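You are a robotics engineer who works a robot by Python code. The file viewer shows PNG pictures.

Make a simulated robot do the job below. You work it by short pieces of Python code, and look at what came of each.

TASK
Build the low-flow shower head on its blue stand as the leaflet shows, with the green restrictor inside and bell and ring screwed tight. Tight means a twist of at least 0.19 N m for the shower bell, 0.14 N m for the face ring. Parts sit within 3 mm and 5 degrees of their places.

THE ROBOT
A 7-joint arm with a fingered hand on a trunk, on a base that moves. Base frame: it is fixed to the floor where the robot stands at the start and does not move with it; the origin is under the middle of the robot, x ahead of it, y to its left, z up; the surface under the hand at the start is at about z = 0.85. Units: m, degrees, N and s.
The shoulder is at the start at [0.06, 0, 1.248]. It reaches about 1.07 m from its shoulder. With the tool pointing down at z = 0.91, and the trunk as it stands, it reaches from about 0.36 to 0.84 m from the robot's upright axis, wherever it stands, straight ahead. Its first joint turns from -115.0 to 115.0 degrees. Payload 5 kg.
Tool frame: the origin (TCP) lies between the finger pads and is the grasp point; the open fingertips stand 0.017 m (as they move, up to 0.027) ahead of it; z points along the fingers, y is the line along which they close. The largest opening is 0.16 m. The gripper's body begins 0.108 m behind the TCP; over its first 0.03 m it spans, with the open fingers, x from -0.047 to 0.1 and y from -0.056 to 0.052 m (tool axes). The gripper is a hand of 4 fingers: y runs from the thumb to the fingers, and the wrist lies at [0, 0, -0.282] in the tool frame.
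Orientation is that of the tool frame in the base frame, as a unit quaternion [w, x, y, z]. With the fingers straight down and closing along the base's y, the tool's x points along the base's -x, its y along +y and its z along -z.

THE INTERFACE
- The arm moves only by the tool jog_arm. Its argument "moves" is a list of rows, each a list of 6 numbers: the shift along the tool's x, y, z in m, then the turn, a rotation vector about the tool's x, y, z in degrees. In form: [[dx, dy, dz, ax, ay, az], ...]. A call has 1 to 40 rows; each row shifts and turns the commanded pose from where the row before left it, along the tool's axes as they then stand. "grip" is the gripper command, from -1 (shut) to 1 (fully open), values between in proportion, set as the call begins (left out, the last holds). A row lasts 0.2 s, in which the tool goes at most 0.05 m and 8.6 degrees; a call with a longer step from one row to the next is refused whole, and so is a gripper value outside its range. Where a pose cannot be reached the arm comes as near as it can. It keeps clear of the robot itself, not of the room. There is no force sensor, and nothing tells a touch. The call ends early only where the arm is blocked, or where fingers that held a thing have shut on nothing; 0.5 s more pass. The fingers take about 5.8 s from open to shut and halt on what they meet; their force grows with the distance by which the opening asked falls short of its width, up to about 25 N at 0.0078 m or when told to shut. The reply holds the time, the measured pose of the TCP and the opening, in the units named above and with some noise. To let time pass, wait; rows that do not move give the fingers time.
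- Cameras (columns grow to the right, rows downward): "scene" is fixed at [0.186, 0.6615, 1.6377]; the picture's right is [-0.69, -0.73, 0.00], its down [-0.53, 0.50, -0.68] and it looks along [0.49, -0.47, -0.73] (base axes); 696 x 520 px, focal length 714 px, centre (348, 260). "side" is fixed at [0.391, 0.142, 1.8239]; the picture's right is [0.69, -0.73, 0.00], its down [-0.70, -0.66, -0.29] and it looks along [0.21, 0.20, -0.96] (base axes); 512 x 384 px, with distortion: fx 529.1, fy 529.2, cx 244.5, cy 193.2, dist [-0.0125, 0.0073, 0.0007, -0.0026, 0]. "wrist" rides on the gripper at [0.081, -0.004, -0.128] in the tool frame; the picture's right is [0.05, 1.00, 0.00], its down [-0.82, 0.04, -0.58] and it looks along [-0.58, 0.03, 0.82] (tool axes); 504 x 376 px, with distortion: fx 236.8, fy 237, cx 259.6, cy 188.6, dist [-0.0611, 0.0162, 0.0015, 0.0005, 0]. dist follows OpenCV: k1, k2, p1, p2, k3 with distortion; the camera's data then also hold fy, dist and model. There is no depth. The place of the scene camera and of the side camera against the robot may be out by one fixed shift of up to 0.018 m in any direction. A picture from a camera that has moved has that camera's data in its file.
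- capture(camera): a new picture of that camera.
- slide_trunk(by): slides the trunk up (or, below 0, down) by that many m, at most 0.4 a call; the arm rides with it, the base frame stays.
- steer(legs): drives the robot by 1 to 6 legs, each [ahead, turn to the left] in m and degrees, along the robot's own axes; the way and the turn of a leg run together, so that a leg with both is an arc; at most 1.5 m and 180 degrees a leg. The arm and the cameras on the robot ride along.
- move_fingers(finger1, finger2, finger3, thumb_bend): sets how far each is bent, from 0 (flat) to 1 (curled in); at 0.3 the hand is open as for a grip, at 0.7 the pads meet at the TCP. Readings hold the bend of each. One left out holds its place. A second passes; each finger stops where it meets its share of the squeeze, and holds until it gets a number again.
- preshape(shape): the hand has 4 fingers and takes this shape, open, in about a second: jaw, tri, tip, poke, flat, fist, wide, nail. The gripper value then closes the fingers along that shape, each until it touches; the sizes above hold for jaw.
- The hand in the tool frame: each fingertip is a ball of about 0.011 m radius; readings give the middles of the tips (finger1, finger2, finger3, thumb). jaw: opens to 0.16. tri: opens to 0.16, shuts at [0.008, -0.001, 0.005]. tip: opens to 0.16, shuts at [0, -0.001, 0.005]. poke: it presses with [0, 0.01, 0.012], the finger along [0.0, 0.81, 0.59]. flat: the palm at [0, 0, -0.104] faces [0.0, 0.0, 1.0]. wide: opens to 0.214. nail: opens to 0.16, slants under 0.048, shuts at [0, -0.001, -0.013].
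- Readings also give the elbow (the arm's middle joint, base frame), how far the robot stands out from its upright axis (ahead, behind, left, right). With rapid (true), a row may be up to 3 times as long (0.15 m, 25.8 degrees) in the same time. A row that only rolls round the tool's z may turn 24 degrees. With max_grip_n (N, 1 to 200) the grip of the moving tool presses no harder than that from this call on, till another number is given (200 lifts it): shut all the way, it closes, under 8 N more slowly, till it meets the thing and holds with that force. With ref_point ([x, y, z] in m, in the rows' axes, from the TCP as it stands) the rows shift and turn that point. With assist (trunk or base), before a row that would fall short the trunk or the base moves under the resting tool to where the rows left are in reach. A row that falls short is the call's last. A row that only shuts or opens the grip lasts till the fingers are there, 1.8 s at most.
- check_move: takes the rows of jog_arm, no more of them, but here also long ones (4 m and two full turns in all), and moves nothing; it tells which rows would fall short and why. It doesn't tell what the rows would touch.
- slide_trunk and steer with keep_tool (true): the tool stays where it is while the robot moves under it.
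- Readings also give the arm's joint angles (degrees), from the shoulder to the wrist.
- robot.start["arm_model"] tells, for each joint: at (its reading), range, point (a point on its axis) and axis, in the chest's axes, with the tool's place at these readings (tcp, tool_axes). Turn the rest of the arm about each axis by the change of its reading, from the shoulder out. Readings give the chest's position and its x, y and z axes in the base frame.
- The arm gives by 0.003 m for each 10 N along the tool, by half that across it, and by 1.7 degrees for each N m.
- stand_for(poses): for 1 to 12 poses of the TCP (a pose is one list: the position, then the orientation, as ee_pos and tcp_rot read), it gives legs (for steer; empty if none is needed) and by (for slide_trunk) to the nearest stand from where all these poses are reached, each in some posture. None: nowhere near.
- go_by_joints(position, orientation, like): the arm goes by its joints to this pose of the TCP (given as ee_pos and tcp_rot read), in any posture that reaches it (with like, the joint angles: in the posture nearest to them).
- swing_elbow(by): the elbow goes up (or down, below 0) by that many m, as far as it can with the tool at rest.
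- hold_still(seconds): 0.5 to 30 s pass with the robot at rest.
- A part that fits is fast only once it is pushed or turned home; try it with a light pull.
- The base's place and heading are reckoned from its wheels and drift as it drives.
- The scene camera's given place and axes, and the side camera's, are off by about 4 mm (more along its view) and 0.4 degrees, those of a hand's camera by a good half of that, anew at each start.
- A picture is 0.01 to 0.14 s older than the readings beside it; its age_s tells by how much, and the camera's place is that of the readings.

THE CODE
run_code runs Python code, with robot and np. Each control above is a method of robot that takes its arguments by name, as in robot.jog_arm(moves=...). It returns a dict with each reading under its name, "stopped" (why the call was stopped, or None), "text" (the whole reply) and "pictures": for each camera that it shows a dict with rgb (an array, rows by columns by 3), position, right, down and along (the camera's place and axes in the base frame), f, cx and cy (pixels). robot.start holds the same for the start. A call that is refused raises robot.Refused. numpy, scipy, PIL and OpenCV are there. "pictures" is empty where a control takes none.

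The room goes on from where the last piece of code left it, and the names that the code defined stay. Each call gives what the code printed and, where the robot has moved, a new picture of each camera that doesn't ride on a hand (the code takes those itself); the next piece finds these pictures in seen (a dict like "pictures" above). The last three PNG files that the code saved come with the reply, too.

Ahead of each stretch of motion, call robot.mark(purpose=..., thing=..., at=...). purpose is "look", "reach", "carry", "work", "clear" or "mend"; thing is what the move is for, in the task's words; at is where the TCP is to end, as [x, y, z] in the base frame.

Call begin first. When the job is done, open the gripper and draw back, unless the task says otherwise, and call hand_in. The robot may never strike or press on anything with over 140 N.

Request:
begin()

```text
The code runs in /workdir/runs/start0.
t: 0.0
ee_pos: [0.441, -0.0481, 1.1453]
tcp_rot: [0.0, 0.0, 1.0, 0.0]
width: 0.1599
shape: jaw
bend: [0.3, 0.3, 0.3, 0.3]
fingertips: [[0.0301, 0.0897, 0.0069], [0.0003, 0.0902, 0.007], [-0.0296, 0.0893, 0.007], [0.0002, -0.0913, 0.0047]]
joint angles: [-4.5, 1.3, -11.8, 126.0, -16.3, 61.7, -114.1]
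elbow: [0.1127, -0.003, 1.6328]
trunk travel left (down, up): [-0.857, 0.133]
robot x, y, heading: [0.0008, -0.0025, -0.1]
stands out: [0.503, 0.302, 0.345, 0.345]
chest position: [0.0001, 0.0004, 1.2477]
chest axes: [[1.0, 0.0, 0.0], [0.0, 1.0, -0.0001], [0.0, 0.0001, 1.0]]
at 0 s; pictures: scene, side
```

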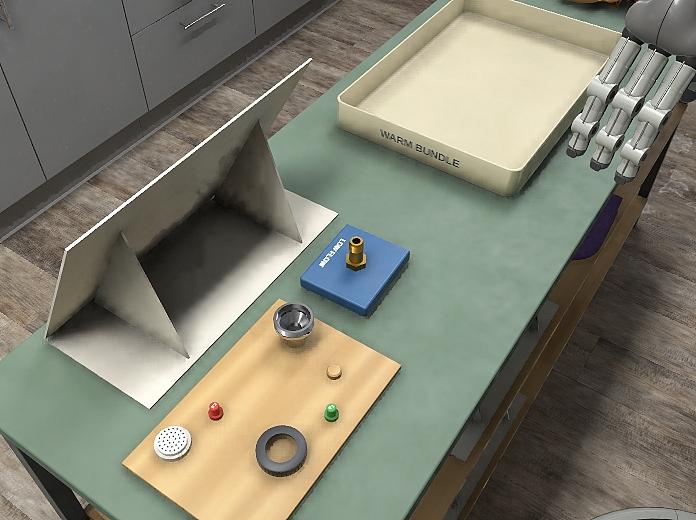

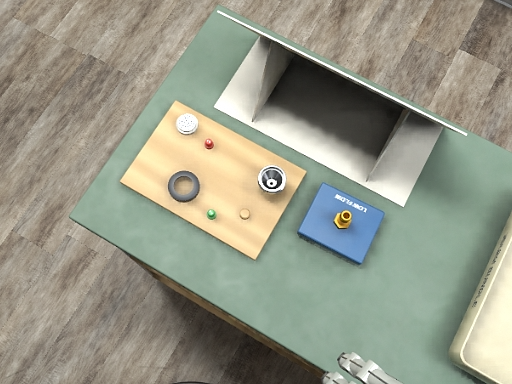

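```python
from PIL import Image
import cv2, json
print(robot.start.keys())
print(robot.start['text'])
print(robot.start['arm_model'])
def save(rgb,name,crop=None,s=1):
    im=Image.fromarray(rgb.astype('uint8'))
    if crop: im=im.crop(crop)
    if s!=1: im=im.resize((int(im.width*s),int(im.height*s)),Image.LANCZOS)
    im.save(name)
P={}
for c in ['scene','side','wrist']:
    r=robot.capture(camera=c); P[c]=r['pictures'][c]
    print(c,{k:v for k,v in P[c].items() if k!='rgb'})
save(P['scene']['rgb'],'a.png',(100,200,440,520),3.5)
save(P['side']['rgb'],'b.png',(100,0,480,290),3.2)
save(P['wrist']['rgb'],'c.png',None,2)
```

```text
dict_keys(['stopped', 'text', 't', 'ee_pos', 'tcp_rot', 'width', 'shape', 'bend', 'fingertips', 'joint angles', 'elbow', 'trunk travel left (down, up)', 'robot x, y, heading', 'stands out', 'chest position', 'chest axes', 'pictures', 'arm_model'])
t: 0.0
ee_pos: [0.441, -0.0481, 1.1453]
tcp_rot: [0.0, 0.0, 1.0, 0.0]
width: 0.1599
shape: jaw
bend: [0.3, 0.3, 0.3, 0.3]
fingertips: [[0.0301, 0.0897, 0.0069], [0.0003, 0.0902, 0.007], [-0.0296, 0.0893, 0.007], [0.0002, -0.0913, 0.0047]]
joint angles: [-4.5, 1.3, -11.8, 126.0, -16.3, 61.7, -114.1]
elbow: [0.1127, -0.003, 1.6328]
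trunk travel left (down, up): [-0.857, 0.133]
robot x, y, heading: [0.0008, -0.0025, -0.1]
stands out: [0.503, 0.302, 0.345, 0.345]
chest position: [0.0001, 0.0004, 1.2477]
chest axes: [[1.0, 0.0, 0.0], [0.0, 1.0, -0.0001], [0.0, 0.0001, 1.0]]
{'at': [-4.49, 1.31, -11.79, 125.98, -16.32, 61.7, -114.1], 'range': [[-112.0, 112.0], [-18.0, 155.0], [-147.0, 147.0], [2.0, 147.0], [-164.0, 164.0], [-164.0, 164.0], [-172.0, 172.0]], 'point': [[0.06, -0.0001, -0.0999], [0.06, -0.0001, 0.0001], [0.0626, 0.0001, 0.1161], [0.108, -0.0044, 0.386], [0.231, -0.0204, 0.3413], [0.442, -0.0481, 0.1794], [0.442, -0.0482, 0.1094]], 'axis': [[0.0, 0.0001, -1.0], [-0.0784, 0.9969, 0.0001], [0.0228, 0.0017, 0.9997], [0.127, 0.9919, -0.0046], [0.7891, -0.1039, -0.6055], [0.354, 0.7902, -0.5003], [0.0002, -0.0002, -1.0]], 'slides': [False, False, False, False, False, False, False], 'tcp': [0.442, -0.0482, -0.1023], 'tool_axes': [[-1.0, 0.0003, -0.0002], [0.0003, 1.0, -0.0002], [0.0002, -0.0002, -1.0]]}
scene {'position': array([0.186 , 0.6615, 1.6377]), 'right': array([-0.6868, -0.7268,  0.    ]), 'down': array([-0.5337,  0.5043, -0.6789]), 'along': array([ 0.4934, -0.4663, -0.7342]), 'f': 714.3, 'cx': 348.0, 'cy': 260.0, 'age_s': 0.078}
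side {'position': array([0.391 , 0.142 , 1.8239]), 'right': array([ 0.6866, -0.7271,  0.    ]), 'down': array([-0.6952, -0.6565, -0.2928]), 'along': array([ 0.2129,  0.201 , -0.9562]), 'f': 529.1, 'cx': 244.5, 'cy': 193.2, 'fy': 529.2, 'dist': array([-0.0125,  0.0073,  0.0007, -0.0026,  0.    ]), 'model': 'radial', 'age_s': 0.088}
wrist {'position': array([ 0.361 , -0.0525,  1.2725]), 'right': array([-5.100e-02,  9.987e-01, -2.000e-04]), 'down': array([0.8151, 0.0418, 0.5778]), 'along': array([ 0.577 ,  0.0292, -0.8162]), 'f': 236.8, 'cx': 259.6, 'cy': 188.6, 'fy': 237.0, 'dist': array([-0.0611,  0.0162,  0.0015,  0.0005,  0.    ]), 'model': 'radial', 'age_s': 0.088}
at 0 s; pictures: a.png, b.png, c.png
```

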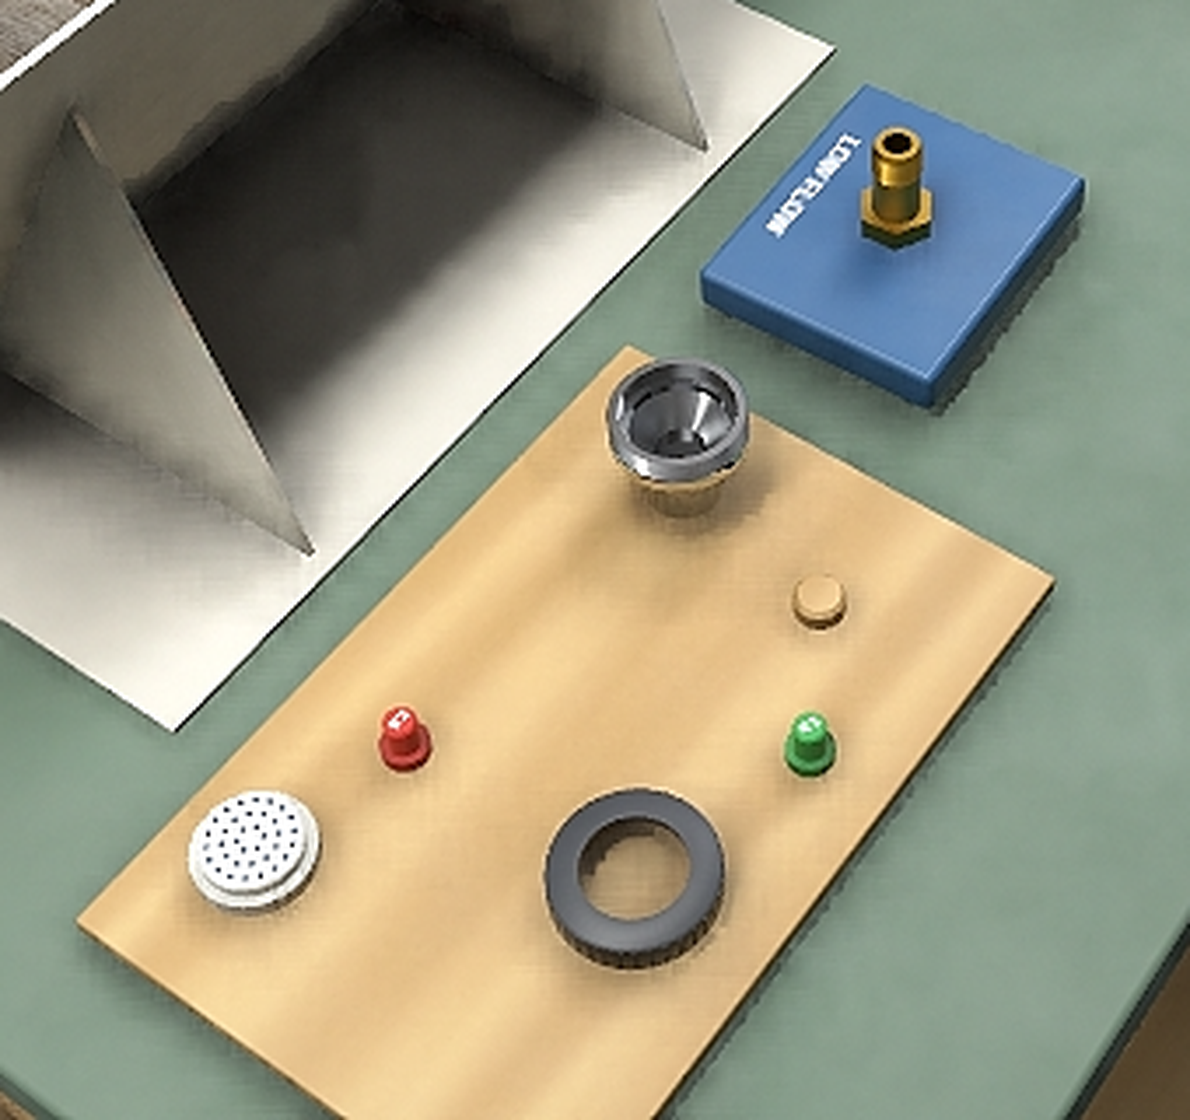

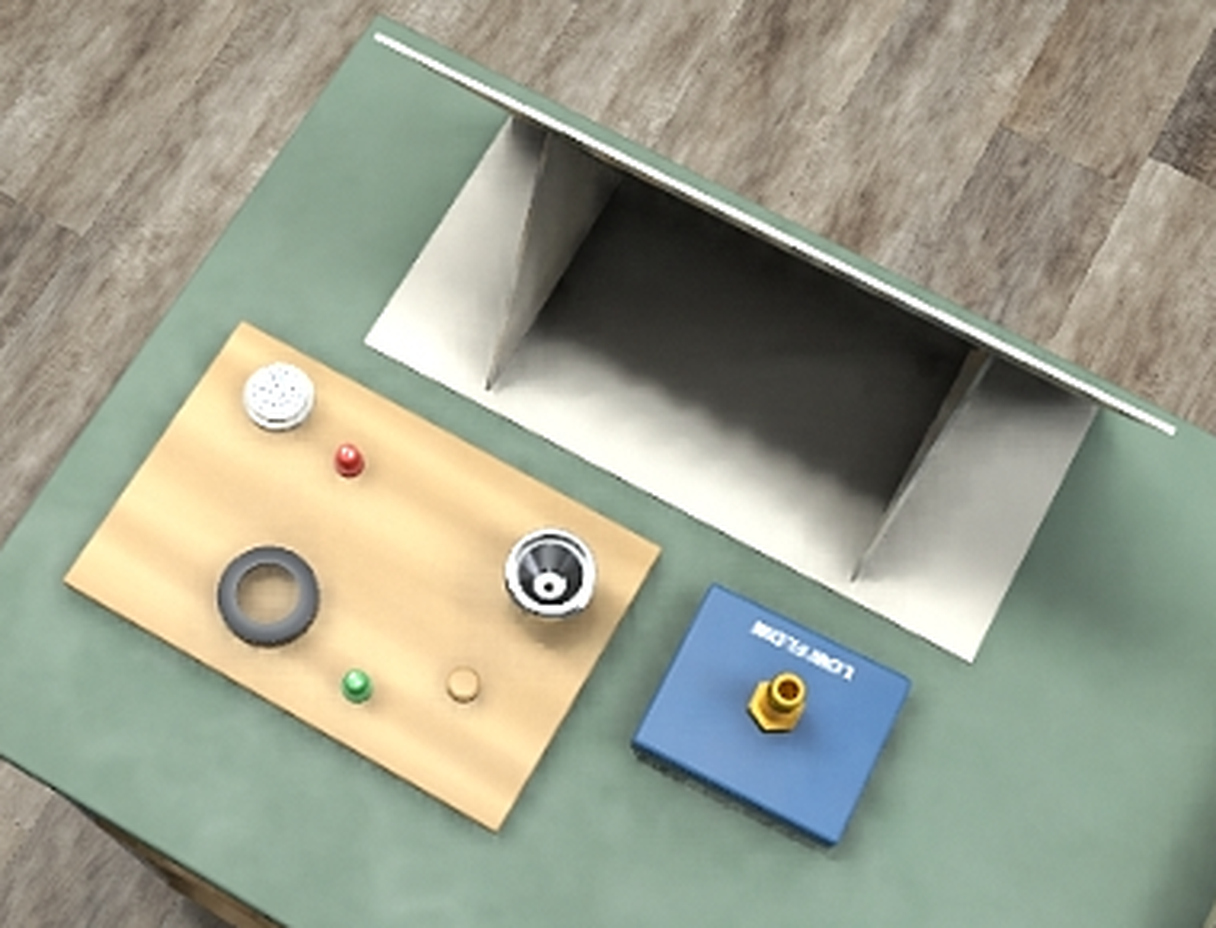

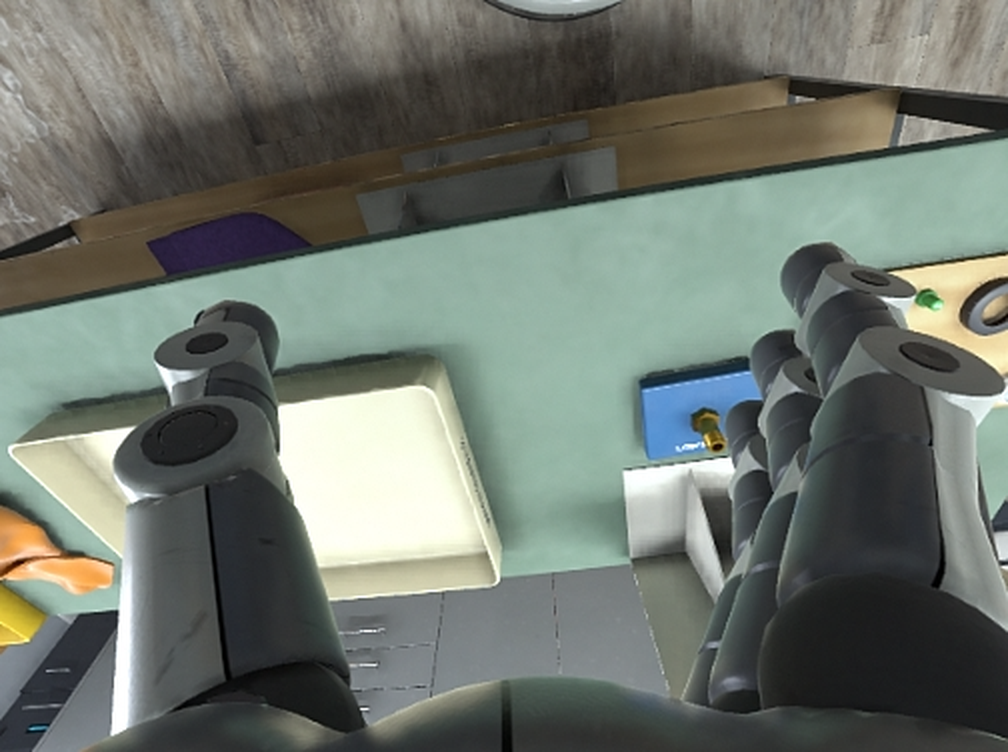

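```python
from scipy.spatial.transform import Rotation as Rot
np.set_printoptions(precision=4,suppress=True,linewidth=160)
def camR(c):
    R=np.array([c['right'],c['down'],c['along']],float).T
    u,s,vt=np.linalg.svd(R); return u@vt
def Kof(c): return np.array([[c['f'],0,c['cx']],[0,c.get('fy',c['f']),c['cy']],[0,0,1.]])
def dist(c): return np.array(c.get('dist',np.zeros(5)),float)
def ray(c,uv):
    p=cv2.undistortPoints(np.array([[uv]],float),Kof(c),dist(c))[0,0]
    d=camR(c)@np.array([p[0],p[1],1.]); return np.array(c['position'],float),d/np.linalg.norm(d)
def onz(c,uv,z):
    o,d=ray(c,uv); return o+d*(z-o[2])/d[2]
def proj(c,X):
    X=np.atleast_2d(np.array(X,float)); Y=(X-np.array(c['position']))@camR(c)
    return cv2.projectPoints(Y,np.zeros(3),np.zeros(3),Kof(c),dist(c))[0][:,0]
def tri(*obs):
    A=np.zeros((3,3));b=np.zeros(3);rs=[ray(c,uv) for c,uv in obs]
    for o,d in rs:
        M=np.eye(3)-np.outer(d,d);A+=M;b+=M@o
    X=np.linalg.solve(A,b)
    return X,[round(float(np.linalg.norm(np.cross(X-o,d))),4) for o,d in rs]
sa=lambda x,y:(100+x/3.5-.5,200+y/3.5-.5)
sb=lambda x,y:(100+x/3.2-.5,y/3.2-.5)
S,D=P['scene'],P['side']
for n,a,b in [('nipple top',sa(897,143),sb(788,689)),('bell rim',sa(678,414),sb(551,572)),('plug',sa(819,597),sb(464,683)),('green top',sa(811,724),sb(355,682)),('red top',sa(401,719),sb(347,454)),('plate',sa(252,842),sb(278,394)),('ring',sa(635,869),sb(268,595)),
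  ('board c1',sa(1054,579),sb(497,830)),('board c2',sa(629,347),sb(661,550)),('board c3',sa(78,919),sb(243,322)),('leaf base1',sa(175,730),sb(364,342)),('leaf base2',sa(835,47),sb(972,661)),
  ('leaf top1',(66,249),sb(375,36)),('leaf top2',(311,59),sb(1175,432)),('stand1',sa(702,273),sb(714,586)),('stand2',sa(868,86),sb(910,681)),('stand3',sa(1085,180),sb(836,838)),('stand4',sa(930,381),sb(633,741))]:
    print(n,*tri((S,a),(D,b)))
print(onz(S,(47,339),0.85))
```

```text
nipple top [0.6852 0.1745 0.9238] [0.0003, 0.0003]
bell rim [0.651  0.3187 0.9067] [0.0009, 0.0009]
plug [0.5768 0.3172 0.8655] [0.0006, 0.0006]
green top [0.532 0.361 0.88 ] [0.0013, 0.0013]
red top [0.6298 0.4635 0.8818] [0.0017, 0.0017]
plate [0.6317 0.5257 0.8712] [0.0017, 0.0017]
ring [0.536  0.4379 0.8703] [0.0012, 0.0012]
board c1 [0.5272 0.2445 0.8574] [0.0002, 0.0002]
board c2 [0.7203 0.2889 0.86  ] [0.001, 0.001]
board c3 [0.6548 0.5821 0.8588] [0.002, 0.002]
leaf base1 [0.6979 0.5181 0.8549] [0.0013, 0.0013]
leaf base2 [0.7947 0.108  0.8579] [0.0001, 0.0001]
leaf top1 [0.7362 0.527  1.12  ] [0.002, 0.002]
leaf top2 [0.8339 0.117  1.1193] [0.0001, 0.0001]
stand1 [0.7202 0.2491 0.874 ] [0.0011, 0.0011]
stand2 [0.7526 0.1274 0.8763] [0.0002, 0.0002]
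stand3 [0.6513 0.0994 0.8752] [0.0018, 0.0018]
stand4 [0.6167 0.2213 0.8743] [0.0006, 0.0006]
[0.8905 0.56   0.85  ]
at 0 s; pictures: none, as the robot has not moved
```

```python
for uv in [(408,519),(545,300),(615,188)]: print('edge S',onz(S,uv,0.853))
for uv in [(69,217),(200,297),(320,370),(218,5),(511,147)]: print('edge D',onz(D,uv,0.853))
W=P['wrist']
for z in [0.1,0.2,0.3,0.4]:
    print(z,onz(W,(277,8),z),onz(S,(650,508),z),onz(D,(198,381),z))
save(S['rgb'],'a.png',None,2); save(D['rgb'],'b.png',None,2.5)
AM=robot.start['arm_model']
def FK(q,full=False):
    R=np.eye(3);t=np.zeros(3);pts=[]
    for i in range(7):
        p=np.array(AM['point'][i]);a=np.array(AM['axis'][i]);a=a/np.linalg.norm(a)
        pts.append(R@p+t)
        Ri=Rot.from_rotvec(a*np.radians(q[i]-AM['at'][i])).as_matrix()
        t=R@(p-Ri@p)+t;R=R@Ri
    out=(R@np.array(AM['tcp'])+t,R@np.array(AM['tool_axes']).T)
    return out+(pts,) if full else out
def q2R(q): return Rot.from_quat([q[1],q[2],q[3],q[0]]).as_matrix()
def R2q(R):
    q=Rot.from_matrix(R).as_quat(); return [float(q[3]),float(q[0]),float(q[1]),float(q[2])]
R0=np.diag([-1.,1,-1])
def Rz(a): return Rot.from_euler('z',a,degrees=True).as_matrix()
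def Rdown(yaw): return Rz(yaw)@R0
for pos in [(0.95,0.36,1.09),(0.9,0.35,1.12)]:
    print(robot.stand_for(poses=[list(pos)+R2q(Rdown(193.4)),[0.632,0.526,0.87]+R2q(Rdown(90)),[0.685,0.175,0.95]+R2q(Rdown(90)),[0.532,0.361,0.87]+R2q(Rdown(90))]))
```

```text
edge S [0.3799 0.3858 0.853 ]
edge S [0.4645 0.0127 0.853 ]
edge S [ 0.5284 -0.2682  0.853 ]
edge D [0.3452 0.5551 0.853 ]
edge D [0.4091 0.2697 0.853 ]
edge D [0.4634 0.0289 0.853 ]
edge D [0.877 0.679 0.853]
edge D [1.0404 0.0272 0.853 ]
0.1 [0.2957 0.0138 0.1   ] [ 0.2141 -0.2873  0.1   ] [0.2381 0.1935 0.1   ]
0.2 [0.3013 0.0081 0.2   ] [ 0.2123 -0.2256  0.2   ] [0.247  0.1905 0.2   ]
0.3 [0.3068 0.0025 0.3   ] [ 0.2105 -0.1639  0.3   ] [0.2558 0.1875 0.3   ]
0.4 [ 0.3124 -0.0032  0.4   ] [ 0.2087 -0.1022  0.4   ] [0.2647 0.1845 0.4   ]
{'stopped': None, 'text': 'legs: [[0.0, 63.4], [1.0062, 0.0], [0.0, -78.4]]\nby: 0.0', 'legs': [[0.0, 63.4], [1.0062, 0.0], [0.0, -78.4]], 'by': 0.0, 'pictures': {}}
{'stopped': None, 'text': 'legs: [[0.0, 63.4], [1.0062, 0.0], [0.0, -78.4]]\nby: 0.0', 'legs': [[0.0, 63.4], [1.0062, 0.0], [0.0, -78.4]], 'by': 0.0, 'pictures': {}}
at 0 s; pictures: scene, side, a.png, b.png
```

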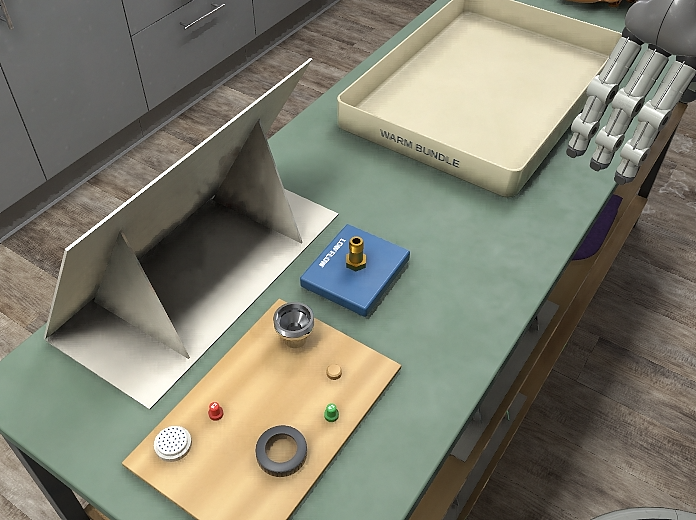

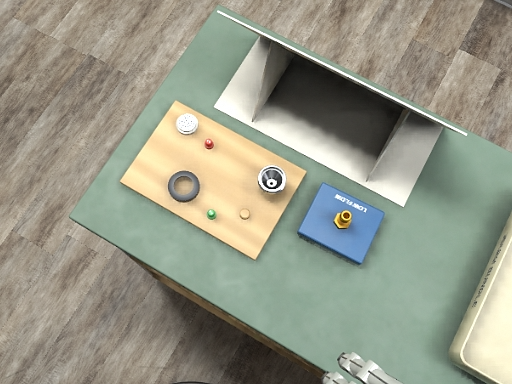

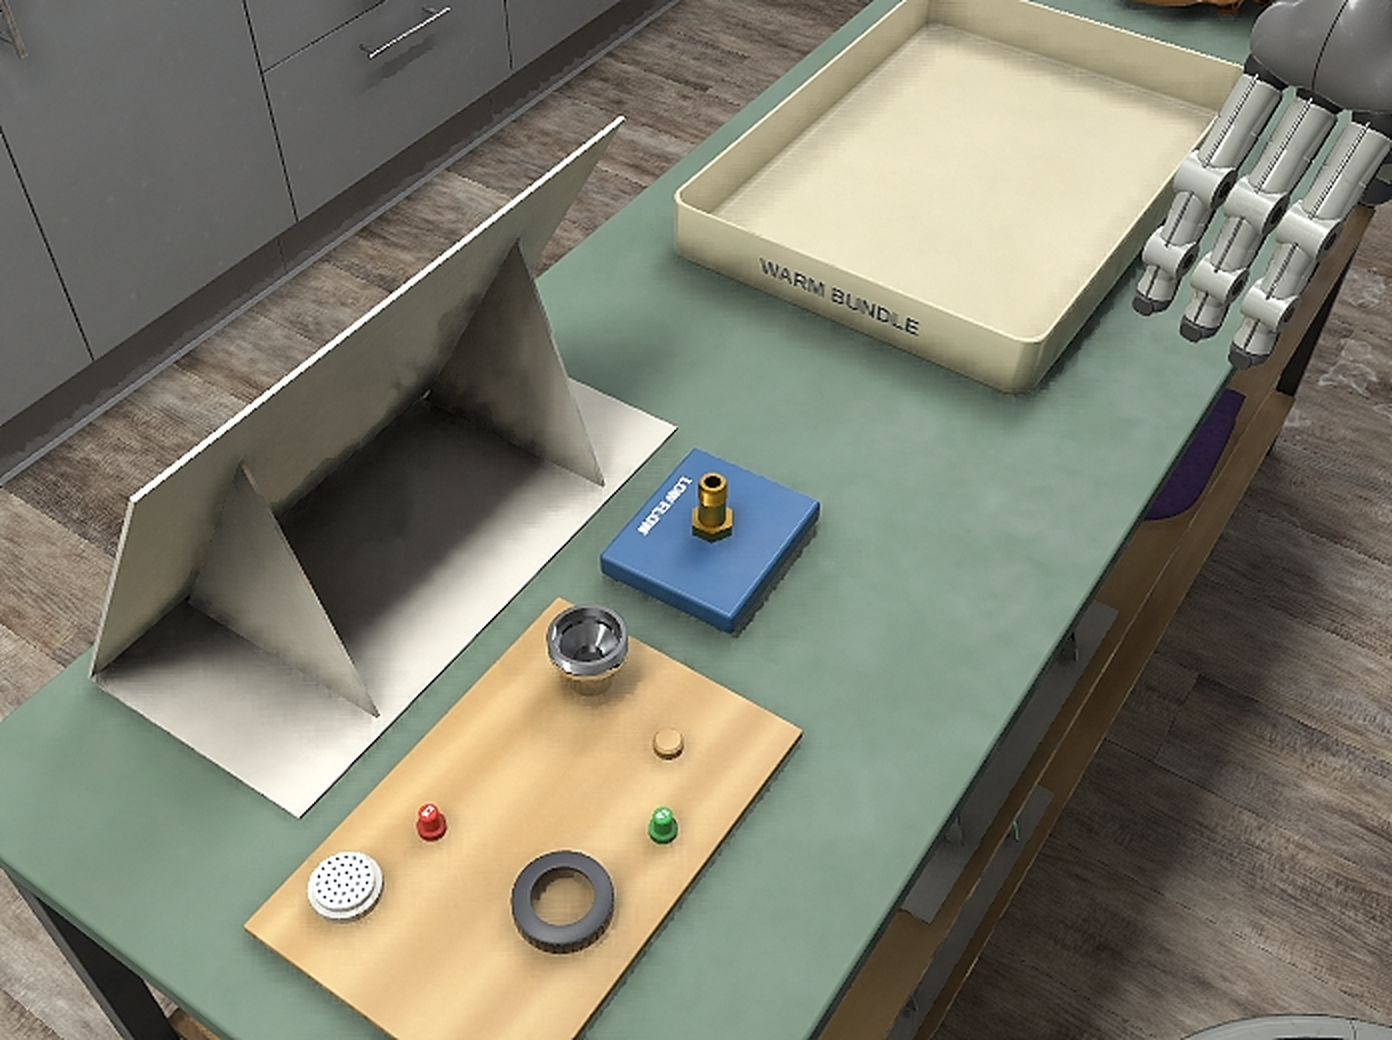

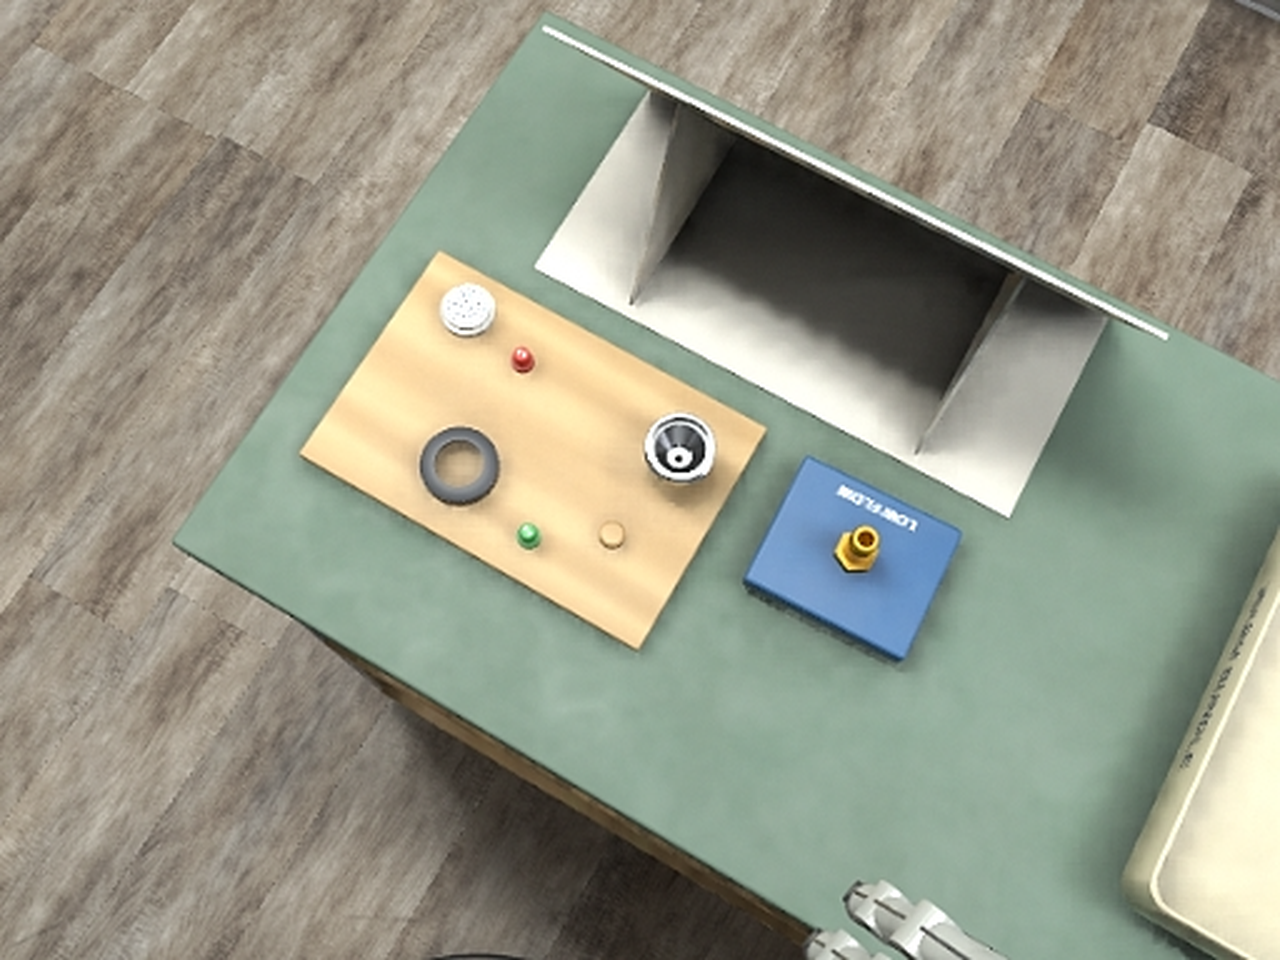

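```python
TH=12.8
U=Rz(TH)[:,0];V=Rz(TH)[:,1];Z=np.array([0,0,1.])
def uvz(X): return np.array(X)@Rz(TH)
def xyz(u,v,z): return u*U+v*V+z*Z
def line_uz(obs):
    A=[];b=[]
    for c,uv in obs:
        o,d=ray(c,uv);o=uvz(o);d=uvz(d);n=np.array([d[2],-d[0]]);A.append(n);b.append(n@o[[0,2]])
    return np.linalg.lstsq(np.array(A),np.array(b),rcond=None)[0]
print('top',line_uz([(W,(250,109)),(S,(545,300))]))
print('low shelf',line_uz([(W,(250,61.5)),(S,(565,330))]))
for z in [0.1,0.2,0.3,0.4,0.5]: print(z,uvz(onz(W,(250,61.5),z)),uvz(onz(W,(250,78),z)),uvz(onz(S,(565,330),z)),uvz(onz(D,(200,311),z)))
from scipy.optimize import least_squares
rng=np.array(AM['range'])
def IK(p,R,chest,Rc,q0):
    pl=Rc.T@(np.array(p)-chest);Rl=Rc.T@R
    def f(q):
        a,b=FK(q);return np.r_[(a-pl)*1000,np.degrees(Rot.from_matrix(b@Rl.T).as_rotvec())*5,(q-q0)*0.01]
    s=least_squares(f,np.clip(q0,rng[:,0]+.1,rng[:,1]-.1),bounds=(rng[:,0],rng[:,1]));return s.x,np.linalg.norm(s.fun[:6])
q0=np.array(robot.start['joint angles'])
for tilt in [5,10,15]:
  for cu,cz in [(1.02,1.24),(1.035,1.24),(1.02,1.2)]:
    R=Rot.from_rotvec(-V*np.radians(tilt)).as_matrix()@Rdown(TH-180)
    p=xyz(cu,0.14,cz)-R@np.array([0.081,-0.004,-0.128])
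    q,e=IK(p,R,np.array([0.107,0.024,1.248]),Rz(25),np.array([0,60,0,30,0,80,80.]))
    print(tilt,cu,cz,uvz(p),q.round(0),round(e,1))
```

```text
top [0.4496 0.8913]
low shelf [  2.4789 -18.5274]
0.1 [ 0.467  -0.1971  0.1   ] [ 0.5352 -0.2104  0.1   ] [ 0.492  -0.6891  0.1   ] [0.457  0.2425 0.1   ]
0.2 [ 0.4562 -0.1915  0.2   ] [ 0.5186 -0.2037  0.2   ] [ 0.4813 -0.6051  0.2   ] [0.4544 0.2314 0.2   ]
0.3 [ 0.4454 -0.1859  0.3   ] [ 0.5019 -0.1969  0.3   ] [ 0.4706 -0.521   0.3   ] [0.4519 0.2204 0.3   ]
0.4 [ 0.4346 -0.1802  0.4   ] [ 0.4853 -0.1902  0.4   ] [ 0.46   -0.4369  0.4   ] [0.4493 0.2093 0.4   ]
0.5 [ 0.4238 -0.1746  0.5   ] [ 0.4687 -0.1834  0.5   ] [ 0.4493 -0.3528  0.5   ] [0.4467 0.1983 0.5   ]
5 1.02 1.24 [0.9505 0.136  1.1054] [  0.  68. -13.  23. -19. 101.  66.] 0.0
5 1.035 1.24 [0.9655 0.136  1.1054] [  2.  74. -15.  12. -21. 107.  63.] 7.5
5 1.02 1.2 [0.9505 0.136  1.0654] [ -0.  68. -12.  30. -17.  93.  69.] 0.0
10 1.02 1.24 [0.9625 0.136  1.0999] [ -1.  62. -11.  36. -16.  86.  72.] 0.0
10 1.035 1.24 [0.9775 0.136  1.0999] [  0.  70. -13.  22. -17.  95.  69.] 0.0
10 1.02 1.2 [0.9625 0.136  1.0599] [ -1.  64. -11.  40. -14.  80.  74.] 0.0
15 1.02 1.24 [0.9749 0.136  1.0954] [ -1.  59. -11.  44. -13.  74.  76.] 0.0
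15 1.035 1.24 [0.9899 0.136  1.0954] [ -1.  64. -11.  35. -14.  79.  74.] 0.0
15 1.02 1.2 [0.9749 0.136  1.0554] [ -1.  61. -10.  46. -11.  69.  78.] 0.0
at 0 s; pictures: none, as the robot has not moved
```

```python
r=robot.capture(camera='wrist');print(r.keys())
Rt=q2R(robot.start['tcp_rot']);
CAM_R=R0.T@camR(W); CAM_P=R0.T@(W['position']-np.array([0.442,-0.0482,1.1453]));print(CAM_R,CAM_P)
def wristcam(p,R):
    c=dict(W);M=R@CAM_R;c['position']=np.array(p)+R@CAM_P;c['right'],c['down'],c['along']=M.T;return c
LEAF=np.array([xyz(.835,.35,1.12),xyz(.839,-.071,1.12),xyz(.995,-.071,.855),xyz(.992,.35,.855)])
im=W['rgb'].copy()
for (tilt,cu,cz),col in zip([(10,1.03,1.24),(5,1.02,1.24),(3,1.015,1.2),(10,1.02,1.3)],[(255,0,0),(0,255,0),(0,0,255),(255,255,0)]):
    R=Rot.from_rotvec(-V*np.radians(tilt)).as_matrix()@Rdown(TH-180)
    p=xyz(cu,0.14,cz)-R@CAM_P
    cv2.polylines(im,[proj(wristcam(p,R),LEAF).astype(np.int32)],True,col,1)
save(im,'a.png',None,2)
```

```text
dict_keys(['stopped', 'text', 'taken', 'pictures'])
[[ 0.051  -0.8151 -0.577 ]
 [ 0.9987  0.0418  0.0293]
 [ 0.0003 -0.5778  0.8162]] [ 0.081  -0.0043 -0.1272]
at 0 s; pictures: a.png
```

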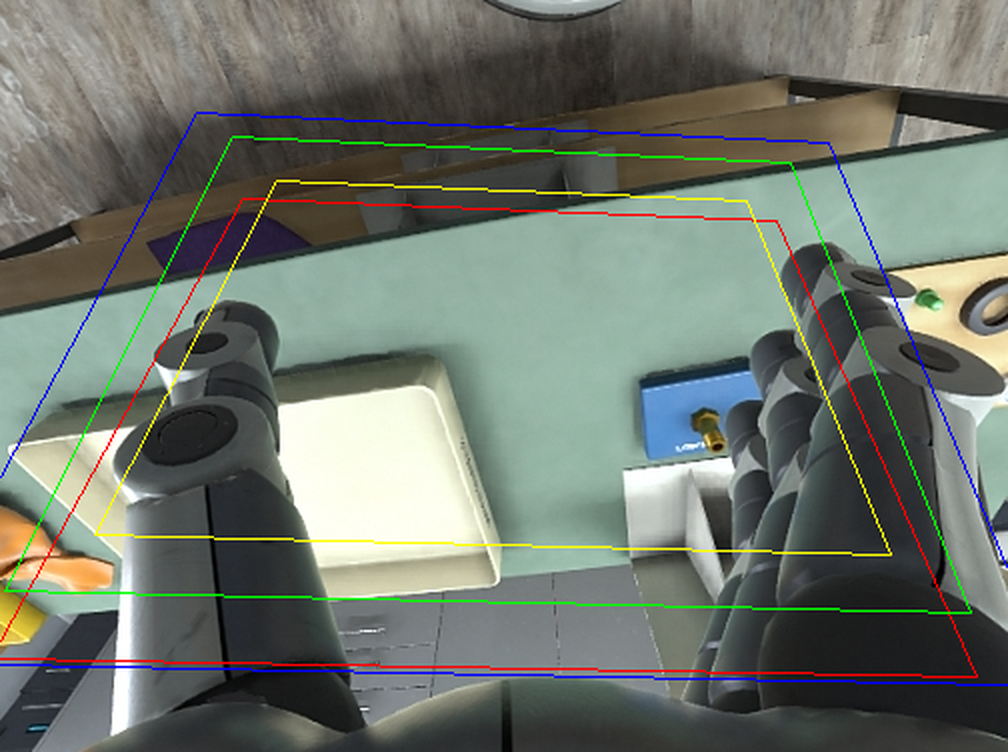

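```python
ST={}
def upd(r,show=True):
    ST['r']=r;ST['p']=np.array(r['ee_pos']);ST['R']=q2R(r['tcp_rot'])
    if show:
        print('t',r['t'],'stop',r['stopped'],'p',ST['p'],'uvz',uvz(ST['p']),'yaw',round(yawof(ST['R']),2),'zax',ST['R'][:,2],'w',r['width'])
        print('   q',r['joint angles'],'bend',r['bend'],'tips',r['fingertips'])
    return r
def yawof(R):
    M=R@R0.T;return np.degrees(np.arctan2(M[1,0]-M[0,1],M[0,0]+M[1,1]))
def Rlook(tilt): return Rot.from_rotvec(-V*np.radians(tilt)).as_matrix()@Rdown(TH-180)
look1=xyz(1.015,0.05,1.27)-Rlook(10)@CAM_P
robot.mark(purpose='look',thing='leaflet',at=look1.tolist())
r=upd(robot.steer(legs=[[0.105,25]]));print(r['text'])
```

```text
t 1.7 stop None p [0.5229 0.1625 1.1458] uvz [0.5459 0.0426 1.1458] yaw 24.82 zax [-0.002  -0.0004 -1.    ] w 0.1599
   q [-4.5, 1.3, -11.8, 126.0, -16.4, 61.8, -114.1] bend [0.3, 0.3, 0.3, 0.3] tips [[0.03, 0.0903, 0.0062], [-0.0002, 0.0902, 0.0063], [-0.03, 0.0901, 0.006], [0.0002, -0.0913, 0.0047]]
t: 1.7
ee_pos: [0.5229, 0.1625, 1.1458]
tcp_rot: [-0.001, -0.215, 0.977, 0.0]
width: 0.1599
shape: jaw
bend: [0.3, 0.3, 0.3, 0.3]
fingertips: [[0.03, 0.0903, 0.0062], [-0.0002, 0.0902, 0.0063], [-0.03, 0.0901, 0.006], [0.0002, -0.0913, 0.0047]]
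joint angles: [-4.5, 1.3, -11.8, 126.0, -16.4, 61.8, -114.1]
elbow: [0.2046, 0.0641, 1.6334]
trunk travel left (down, up): [-0.857, 0.133]
robot x, y, heading: [0.104, 0.024, 24.6]
stands out: [0.502, 0.302, 0.345, 0.345]
chest position: [0.1016, 0.0208, 1.2453]
chest axes: [[0.9078, 0.4194, 0.0005], [-0.4194, 0.9078, 0.0002], [-0.0004, -0.0004, 1.0]]
at 2 s; pictures: scene, side
```

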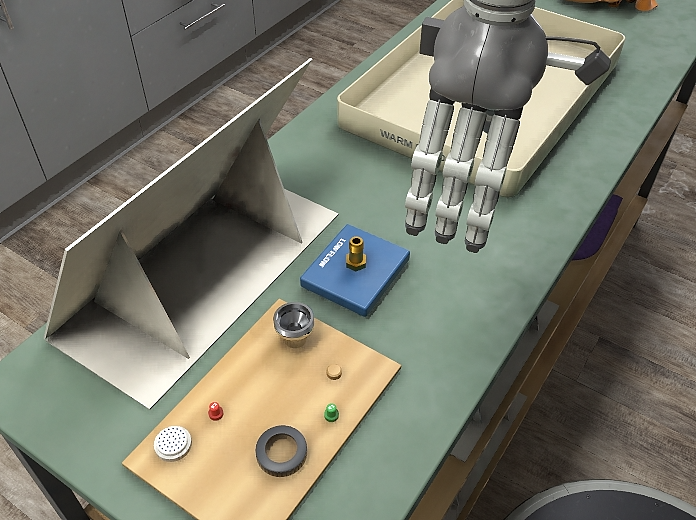

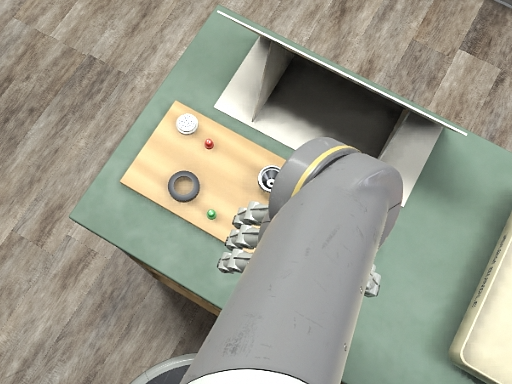

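```python
from scipy.spatial.transform import Slerp
from scipy.interpolate import PchipInterpolator
def cap(c,n=4):
    ps=[robot.capture(camera=c)['pictures'][c] for _ in range(n)]
    o=dict(ps[-1]);o['rgb']=np.mean([p['rgb'].astype(float) for p in ps],0).round().astype('uint8')
    for k in ['position','right','down','along']: o[k]=np.mean([p[k] for p in ps],0)
    return o
WV={'start':W}
WV['drive']=cap('wrist'); SV={'start':S,'drive':cap('scene')}; DV={'start':D,'drive':cap('side')}
RD={'start':robot.start,'drive':ST['r']}
CMD={'p':ST['p'].copy(),'R':ST['R'].copy()}
def rows_from(poses):
    p,R=CMD['p'],CMD['R'];rows=[]
    for p2,R2 in poses:
        rows.append(np.r_[R.T@(p2-p),np.degrees(Rot.from_matrix(R.T@R2).as_rotvec())].tolist());p,R=p2,R2
    return rows
def curve(pts,n,ease=True):
    pts=np.array(pts);s=np.r_[0,np.cumsum(np.linalg.norm(np.diff(pts,axis=0),axis=1)+1e-9)]
    t=np.arange(1,n+1)/n
    if ease: t=0.4*t+0.6*(3*t**2-2*t**3)
    return PchipInterpolator(s/s[-1],pts)(t)
def run(poses,show=True,**kw):
    r=robot.jog_arm(moves=rows_from(poses),**kw)
    CMD['p'],CMD['R']=np.array(poses[-1][0]).copy(),poses[-1][1].copy()
    upd(r,show)
    if r['stopped']: print(r['text'])
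    if show: print('   err mm',((ST['p']-CMD['p'])*1000).round(1),'deg',np.degrees(Rot.from_matrix(ST['R']@CMD['R'].T).as_rotvec()).round(2))
    return r
n=24
ps=curve([CMD['p'],xyz(.72,.045,1.178),xyz(.88,.046,1.178),look1],n)
y0=yawof(CMD['R'])
poses=[(ps[i],Rot.from_rotvec(-V*np.radians(10*(i+1)/n)).as_matrix()@Rdown(y0+(TH-180-y0)*(i+1)/n)) for i in range(n)]
c=robot.check_move(moves=rows_from(poses));print(c['text'])
save(WV['drive']['rgb'],'a.png',None,2.5)
```

```text
every row is in reach
fingertips at the last pose, as now bent (base frame): [[0.973, 0.177, 1.13], [0.945, 0.17, 1.125], [0.916, 0.164, 1.12], [0.904, 0.348, 1.127]]
at 2 s; pictures: scene, side, a.png
```

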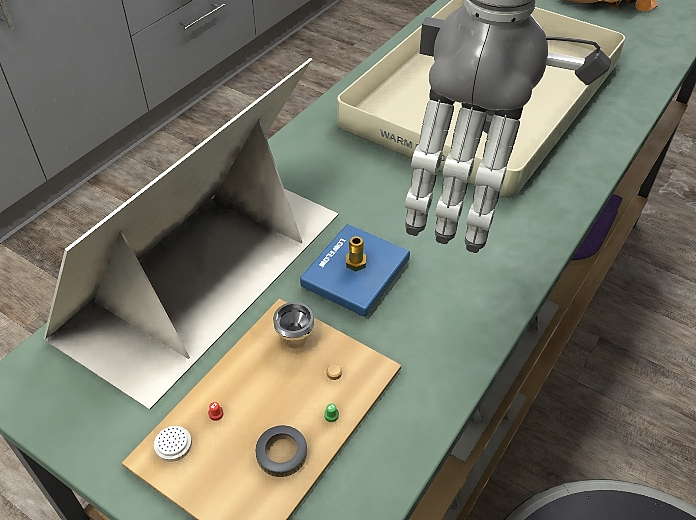

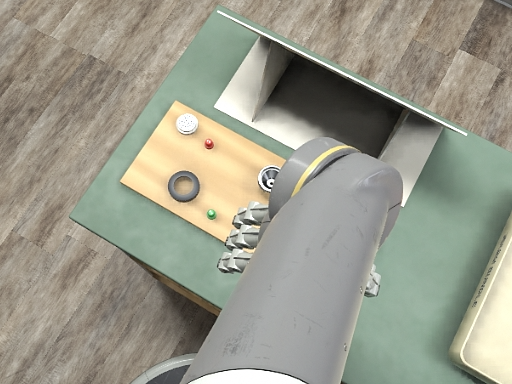

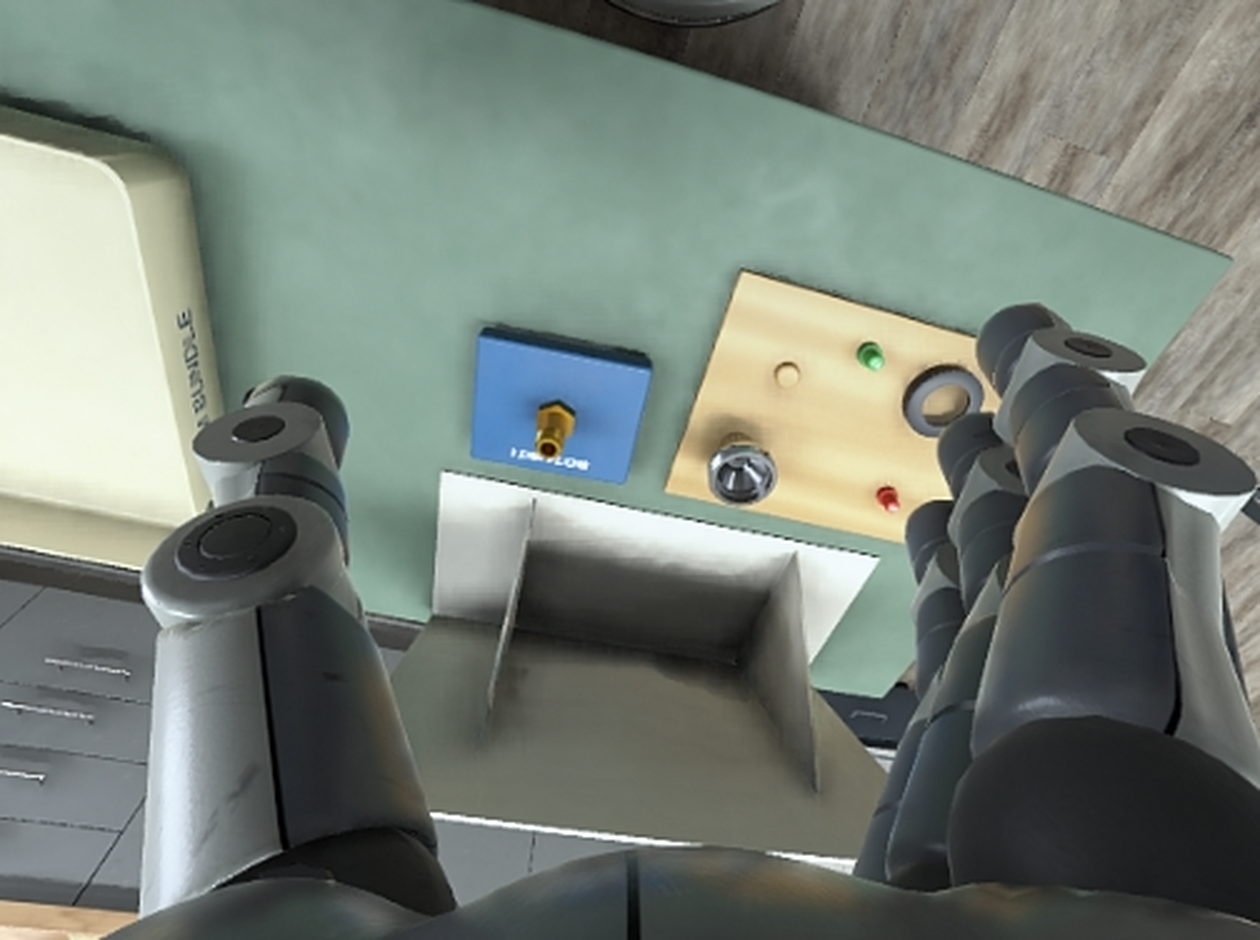

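```python
print(proj(WV['drive'],[LEAF[0]*.5+LEAF[1]*.5,[0.6852,0.1745,0.9238],[0.651,0.3187,0.9067]])*2.5)
run(poses)
WV['look1']=cap('wrist');RD['look1']=ST['r']
def rectify(c,s=3000):
    w,h=int(.42*s),int(.31*s)
    a,b=np.meshgrid(np.linspace(-.03,1.03,w),np.linspace(-.03,1.03,h))
    X=LEAF[1]+a[...,None]*(LEAF[0]-LEAF[1])+b[...,None]*(LEAF[2]-LEAF[1])
    uv=proj2(c,X.reshape(-1,3)).reshape(h,w,2).astype('float32')
    return cv2.remap(c['rgb'],uv[...,0],uv[...,1],cv2.INTER_LANCZOS4)
def proj2(c,X):
    Y=(np.atleast_2d(X)-c['position'])@camR(c);x=Y[:,0]/Y[:,2];y=Y[:,1]/Y[:,2];k1,k2,p1,p2,k3=dist(c);r2=x*x+y*y
    g=1+k1*r2+k2*r2*r2
    return np.c_[(x*g+2*p1*x*y+p2*(r2+2*x*x))*c['f']+c['cx'],(y*g+p1*(r2+2*y*y)+2*p2*x*y)*c.get('fy',c['f'])+c['cy']]
save(WV['look1']['rgb'][::-1,::-1],'a.png',None,2.5);save(rectify(WV['look1']),'b.png')
```

```text
[[679.0075 848.0676]
 [556.8748 450.4221]
 [750.9364 478.4018]]
t 7.0 stop None p [0.9232 0.2576 1.131 ] uvz [0.9573 0.0467 1.131 ] yaw -167.32 zax [ 0.1684  0.0368 -0.985 ] w 0.1599
   q [-1.5, 62.4, -35.3, 36.8, 4.9, 91.5, 56.0] bend [0.3, 0.3, 0.3, 0.3] tips [[0.03, 0.0903, 0.0062], [-0.0002, 0.0902, 0.0063], [-0.03, 0.0901, 0.006], [0.0002, -0.0913, 0.0047]]
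   err mm [-0.2  0.9  0.3] deg [-0.08  0.06 -0.13]
at 7 s; pictures: scene, side, a.png, b.png
```

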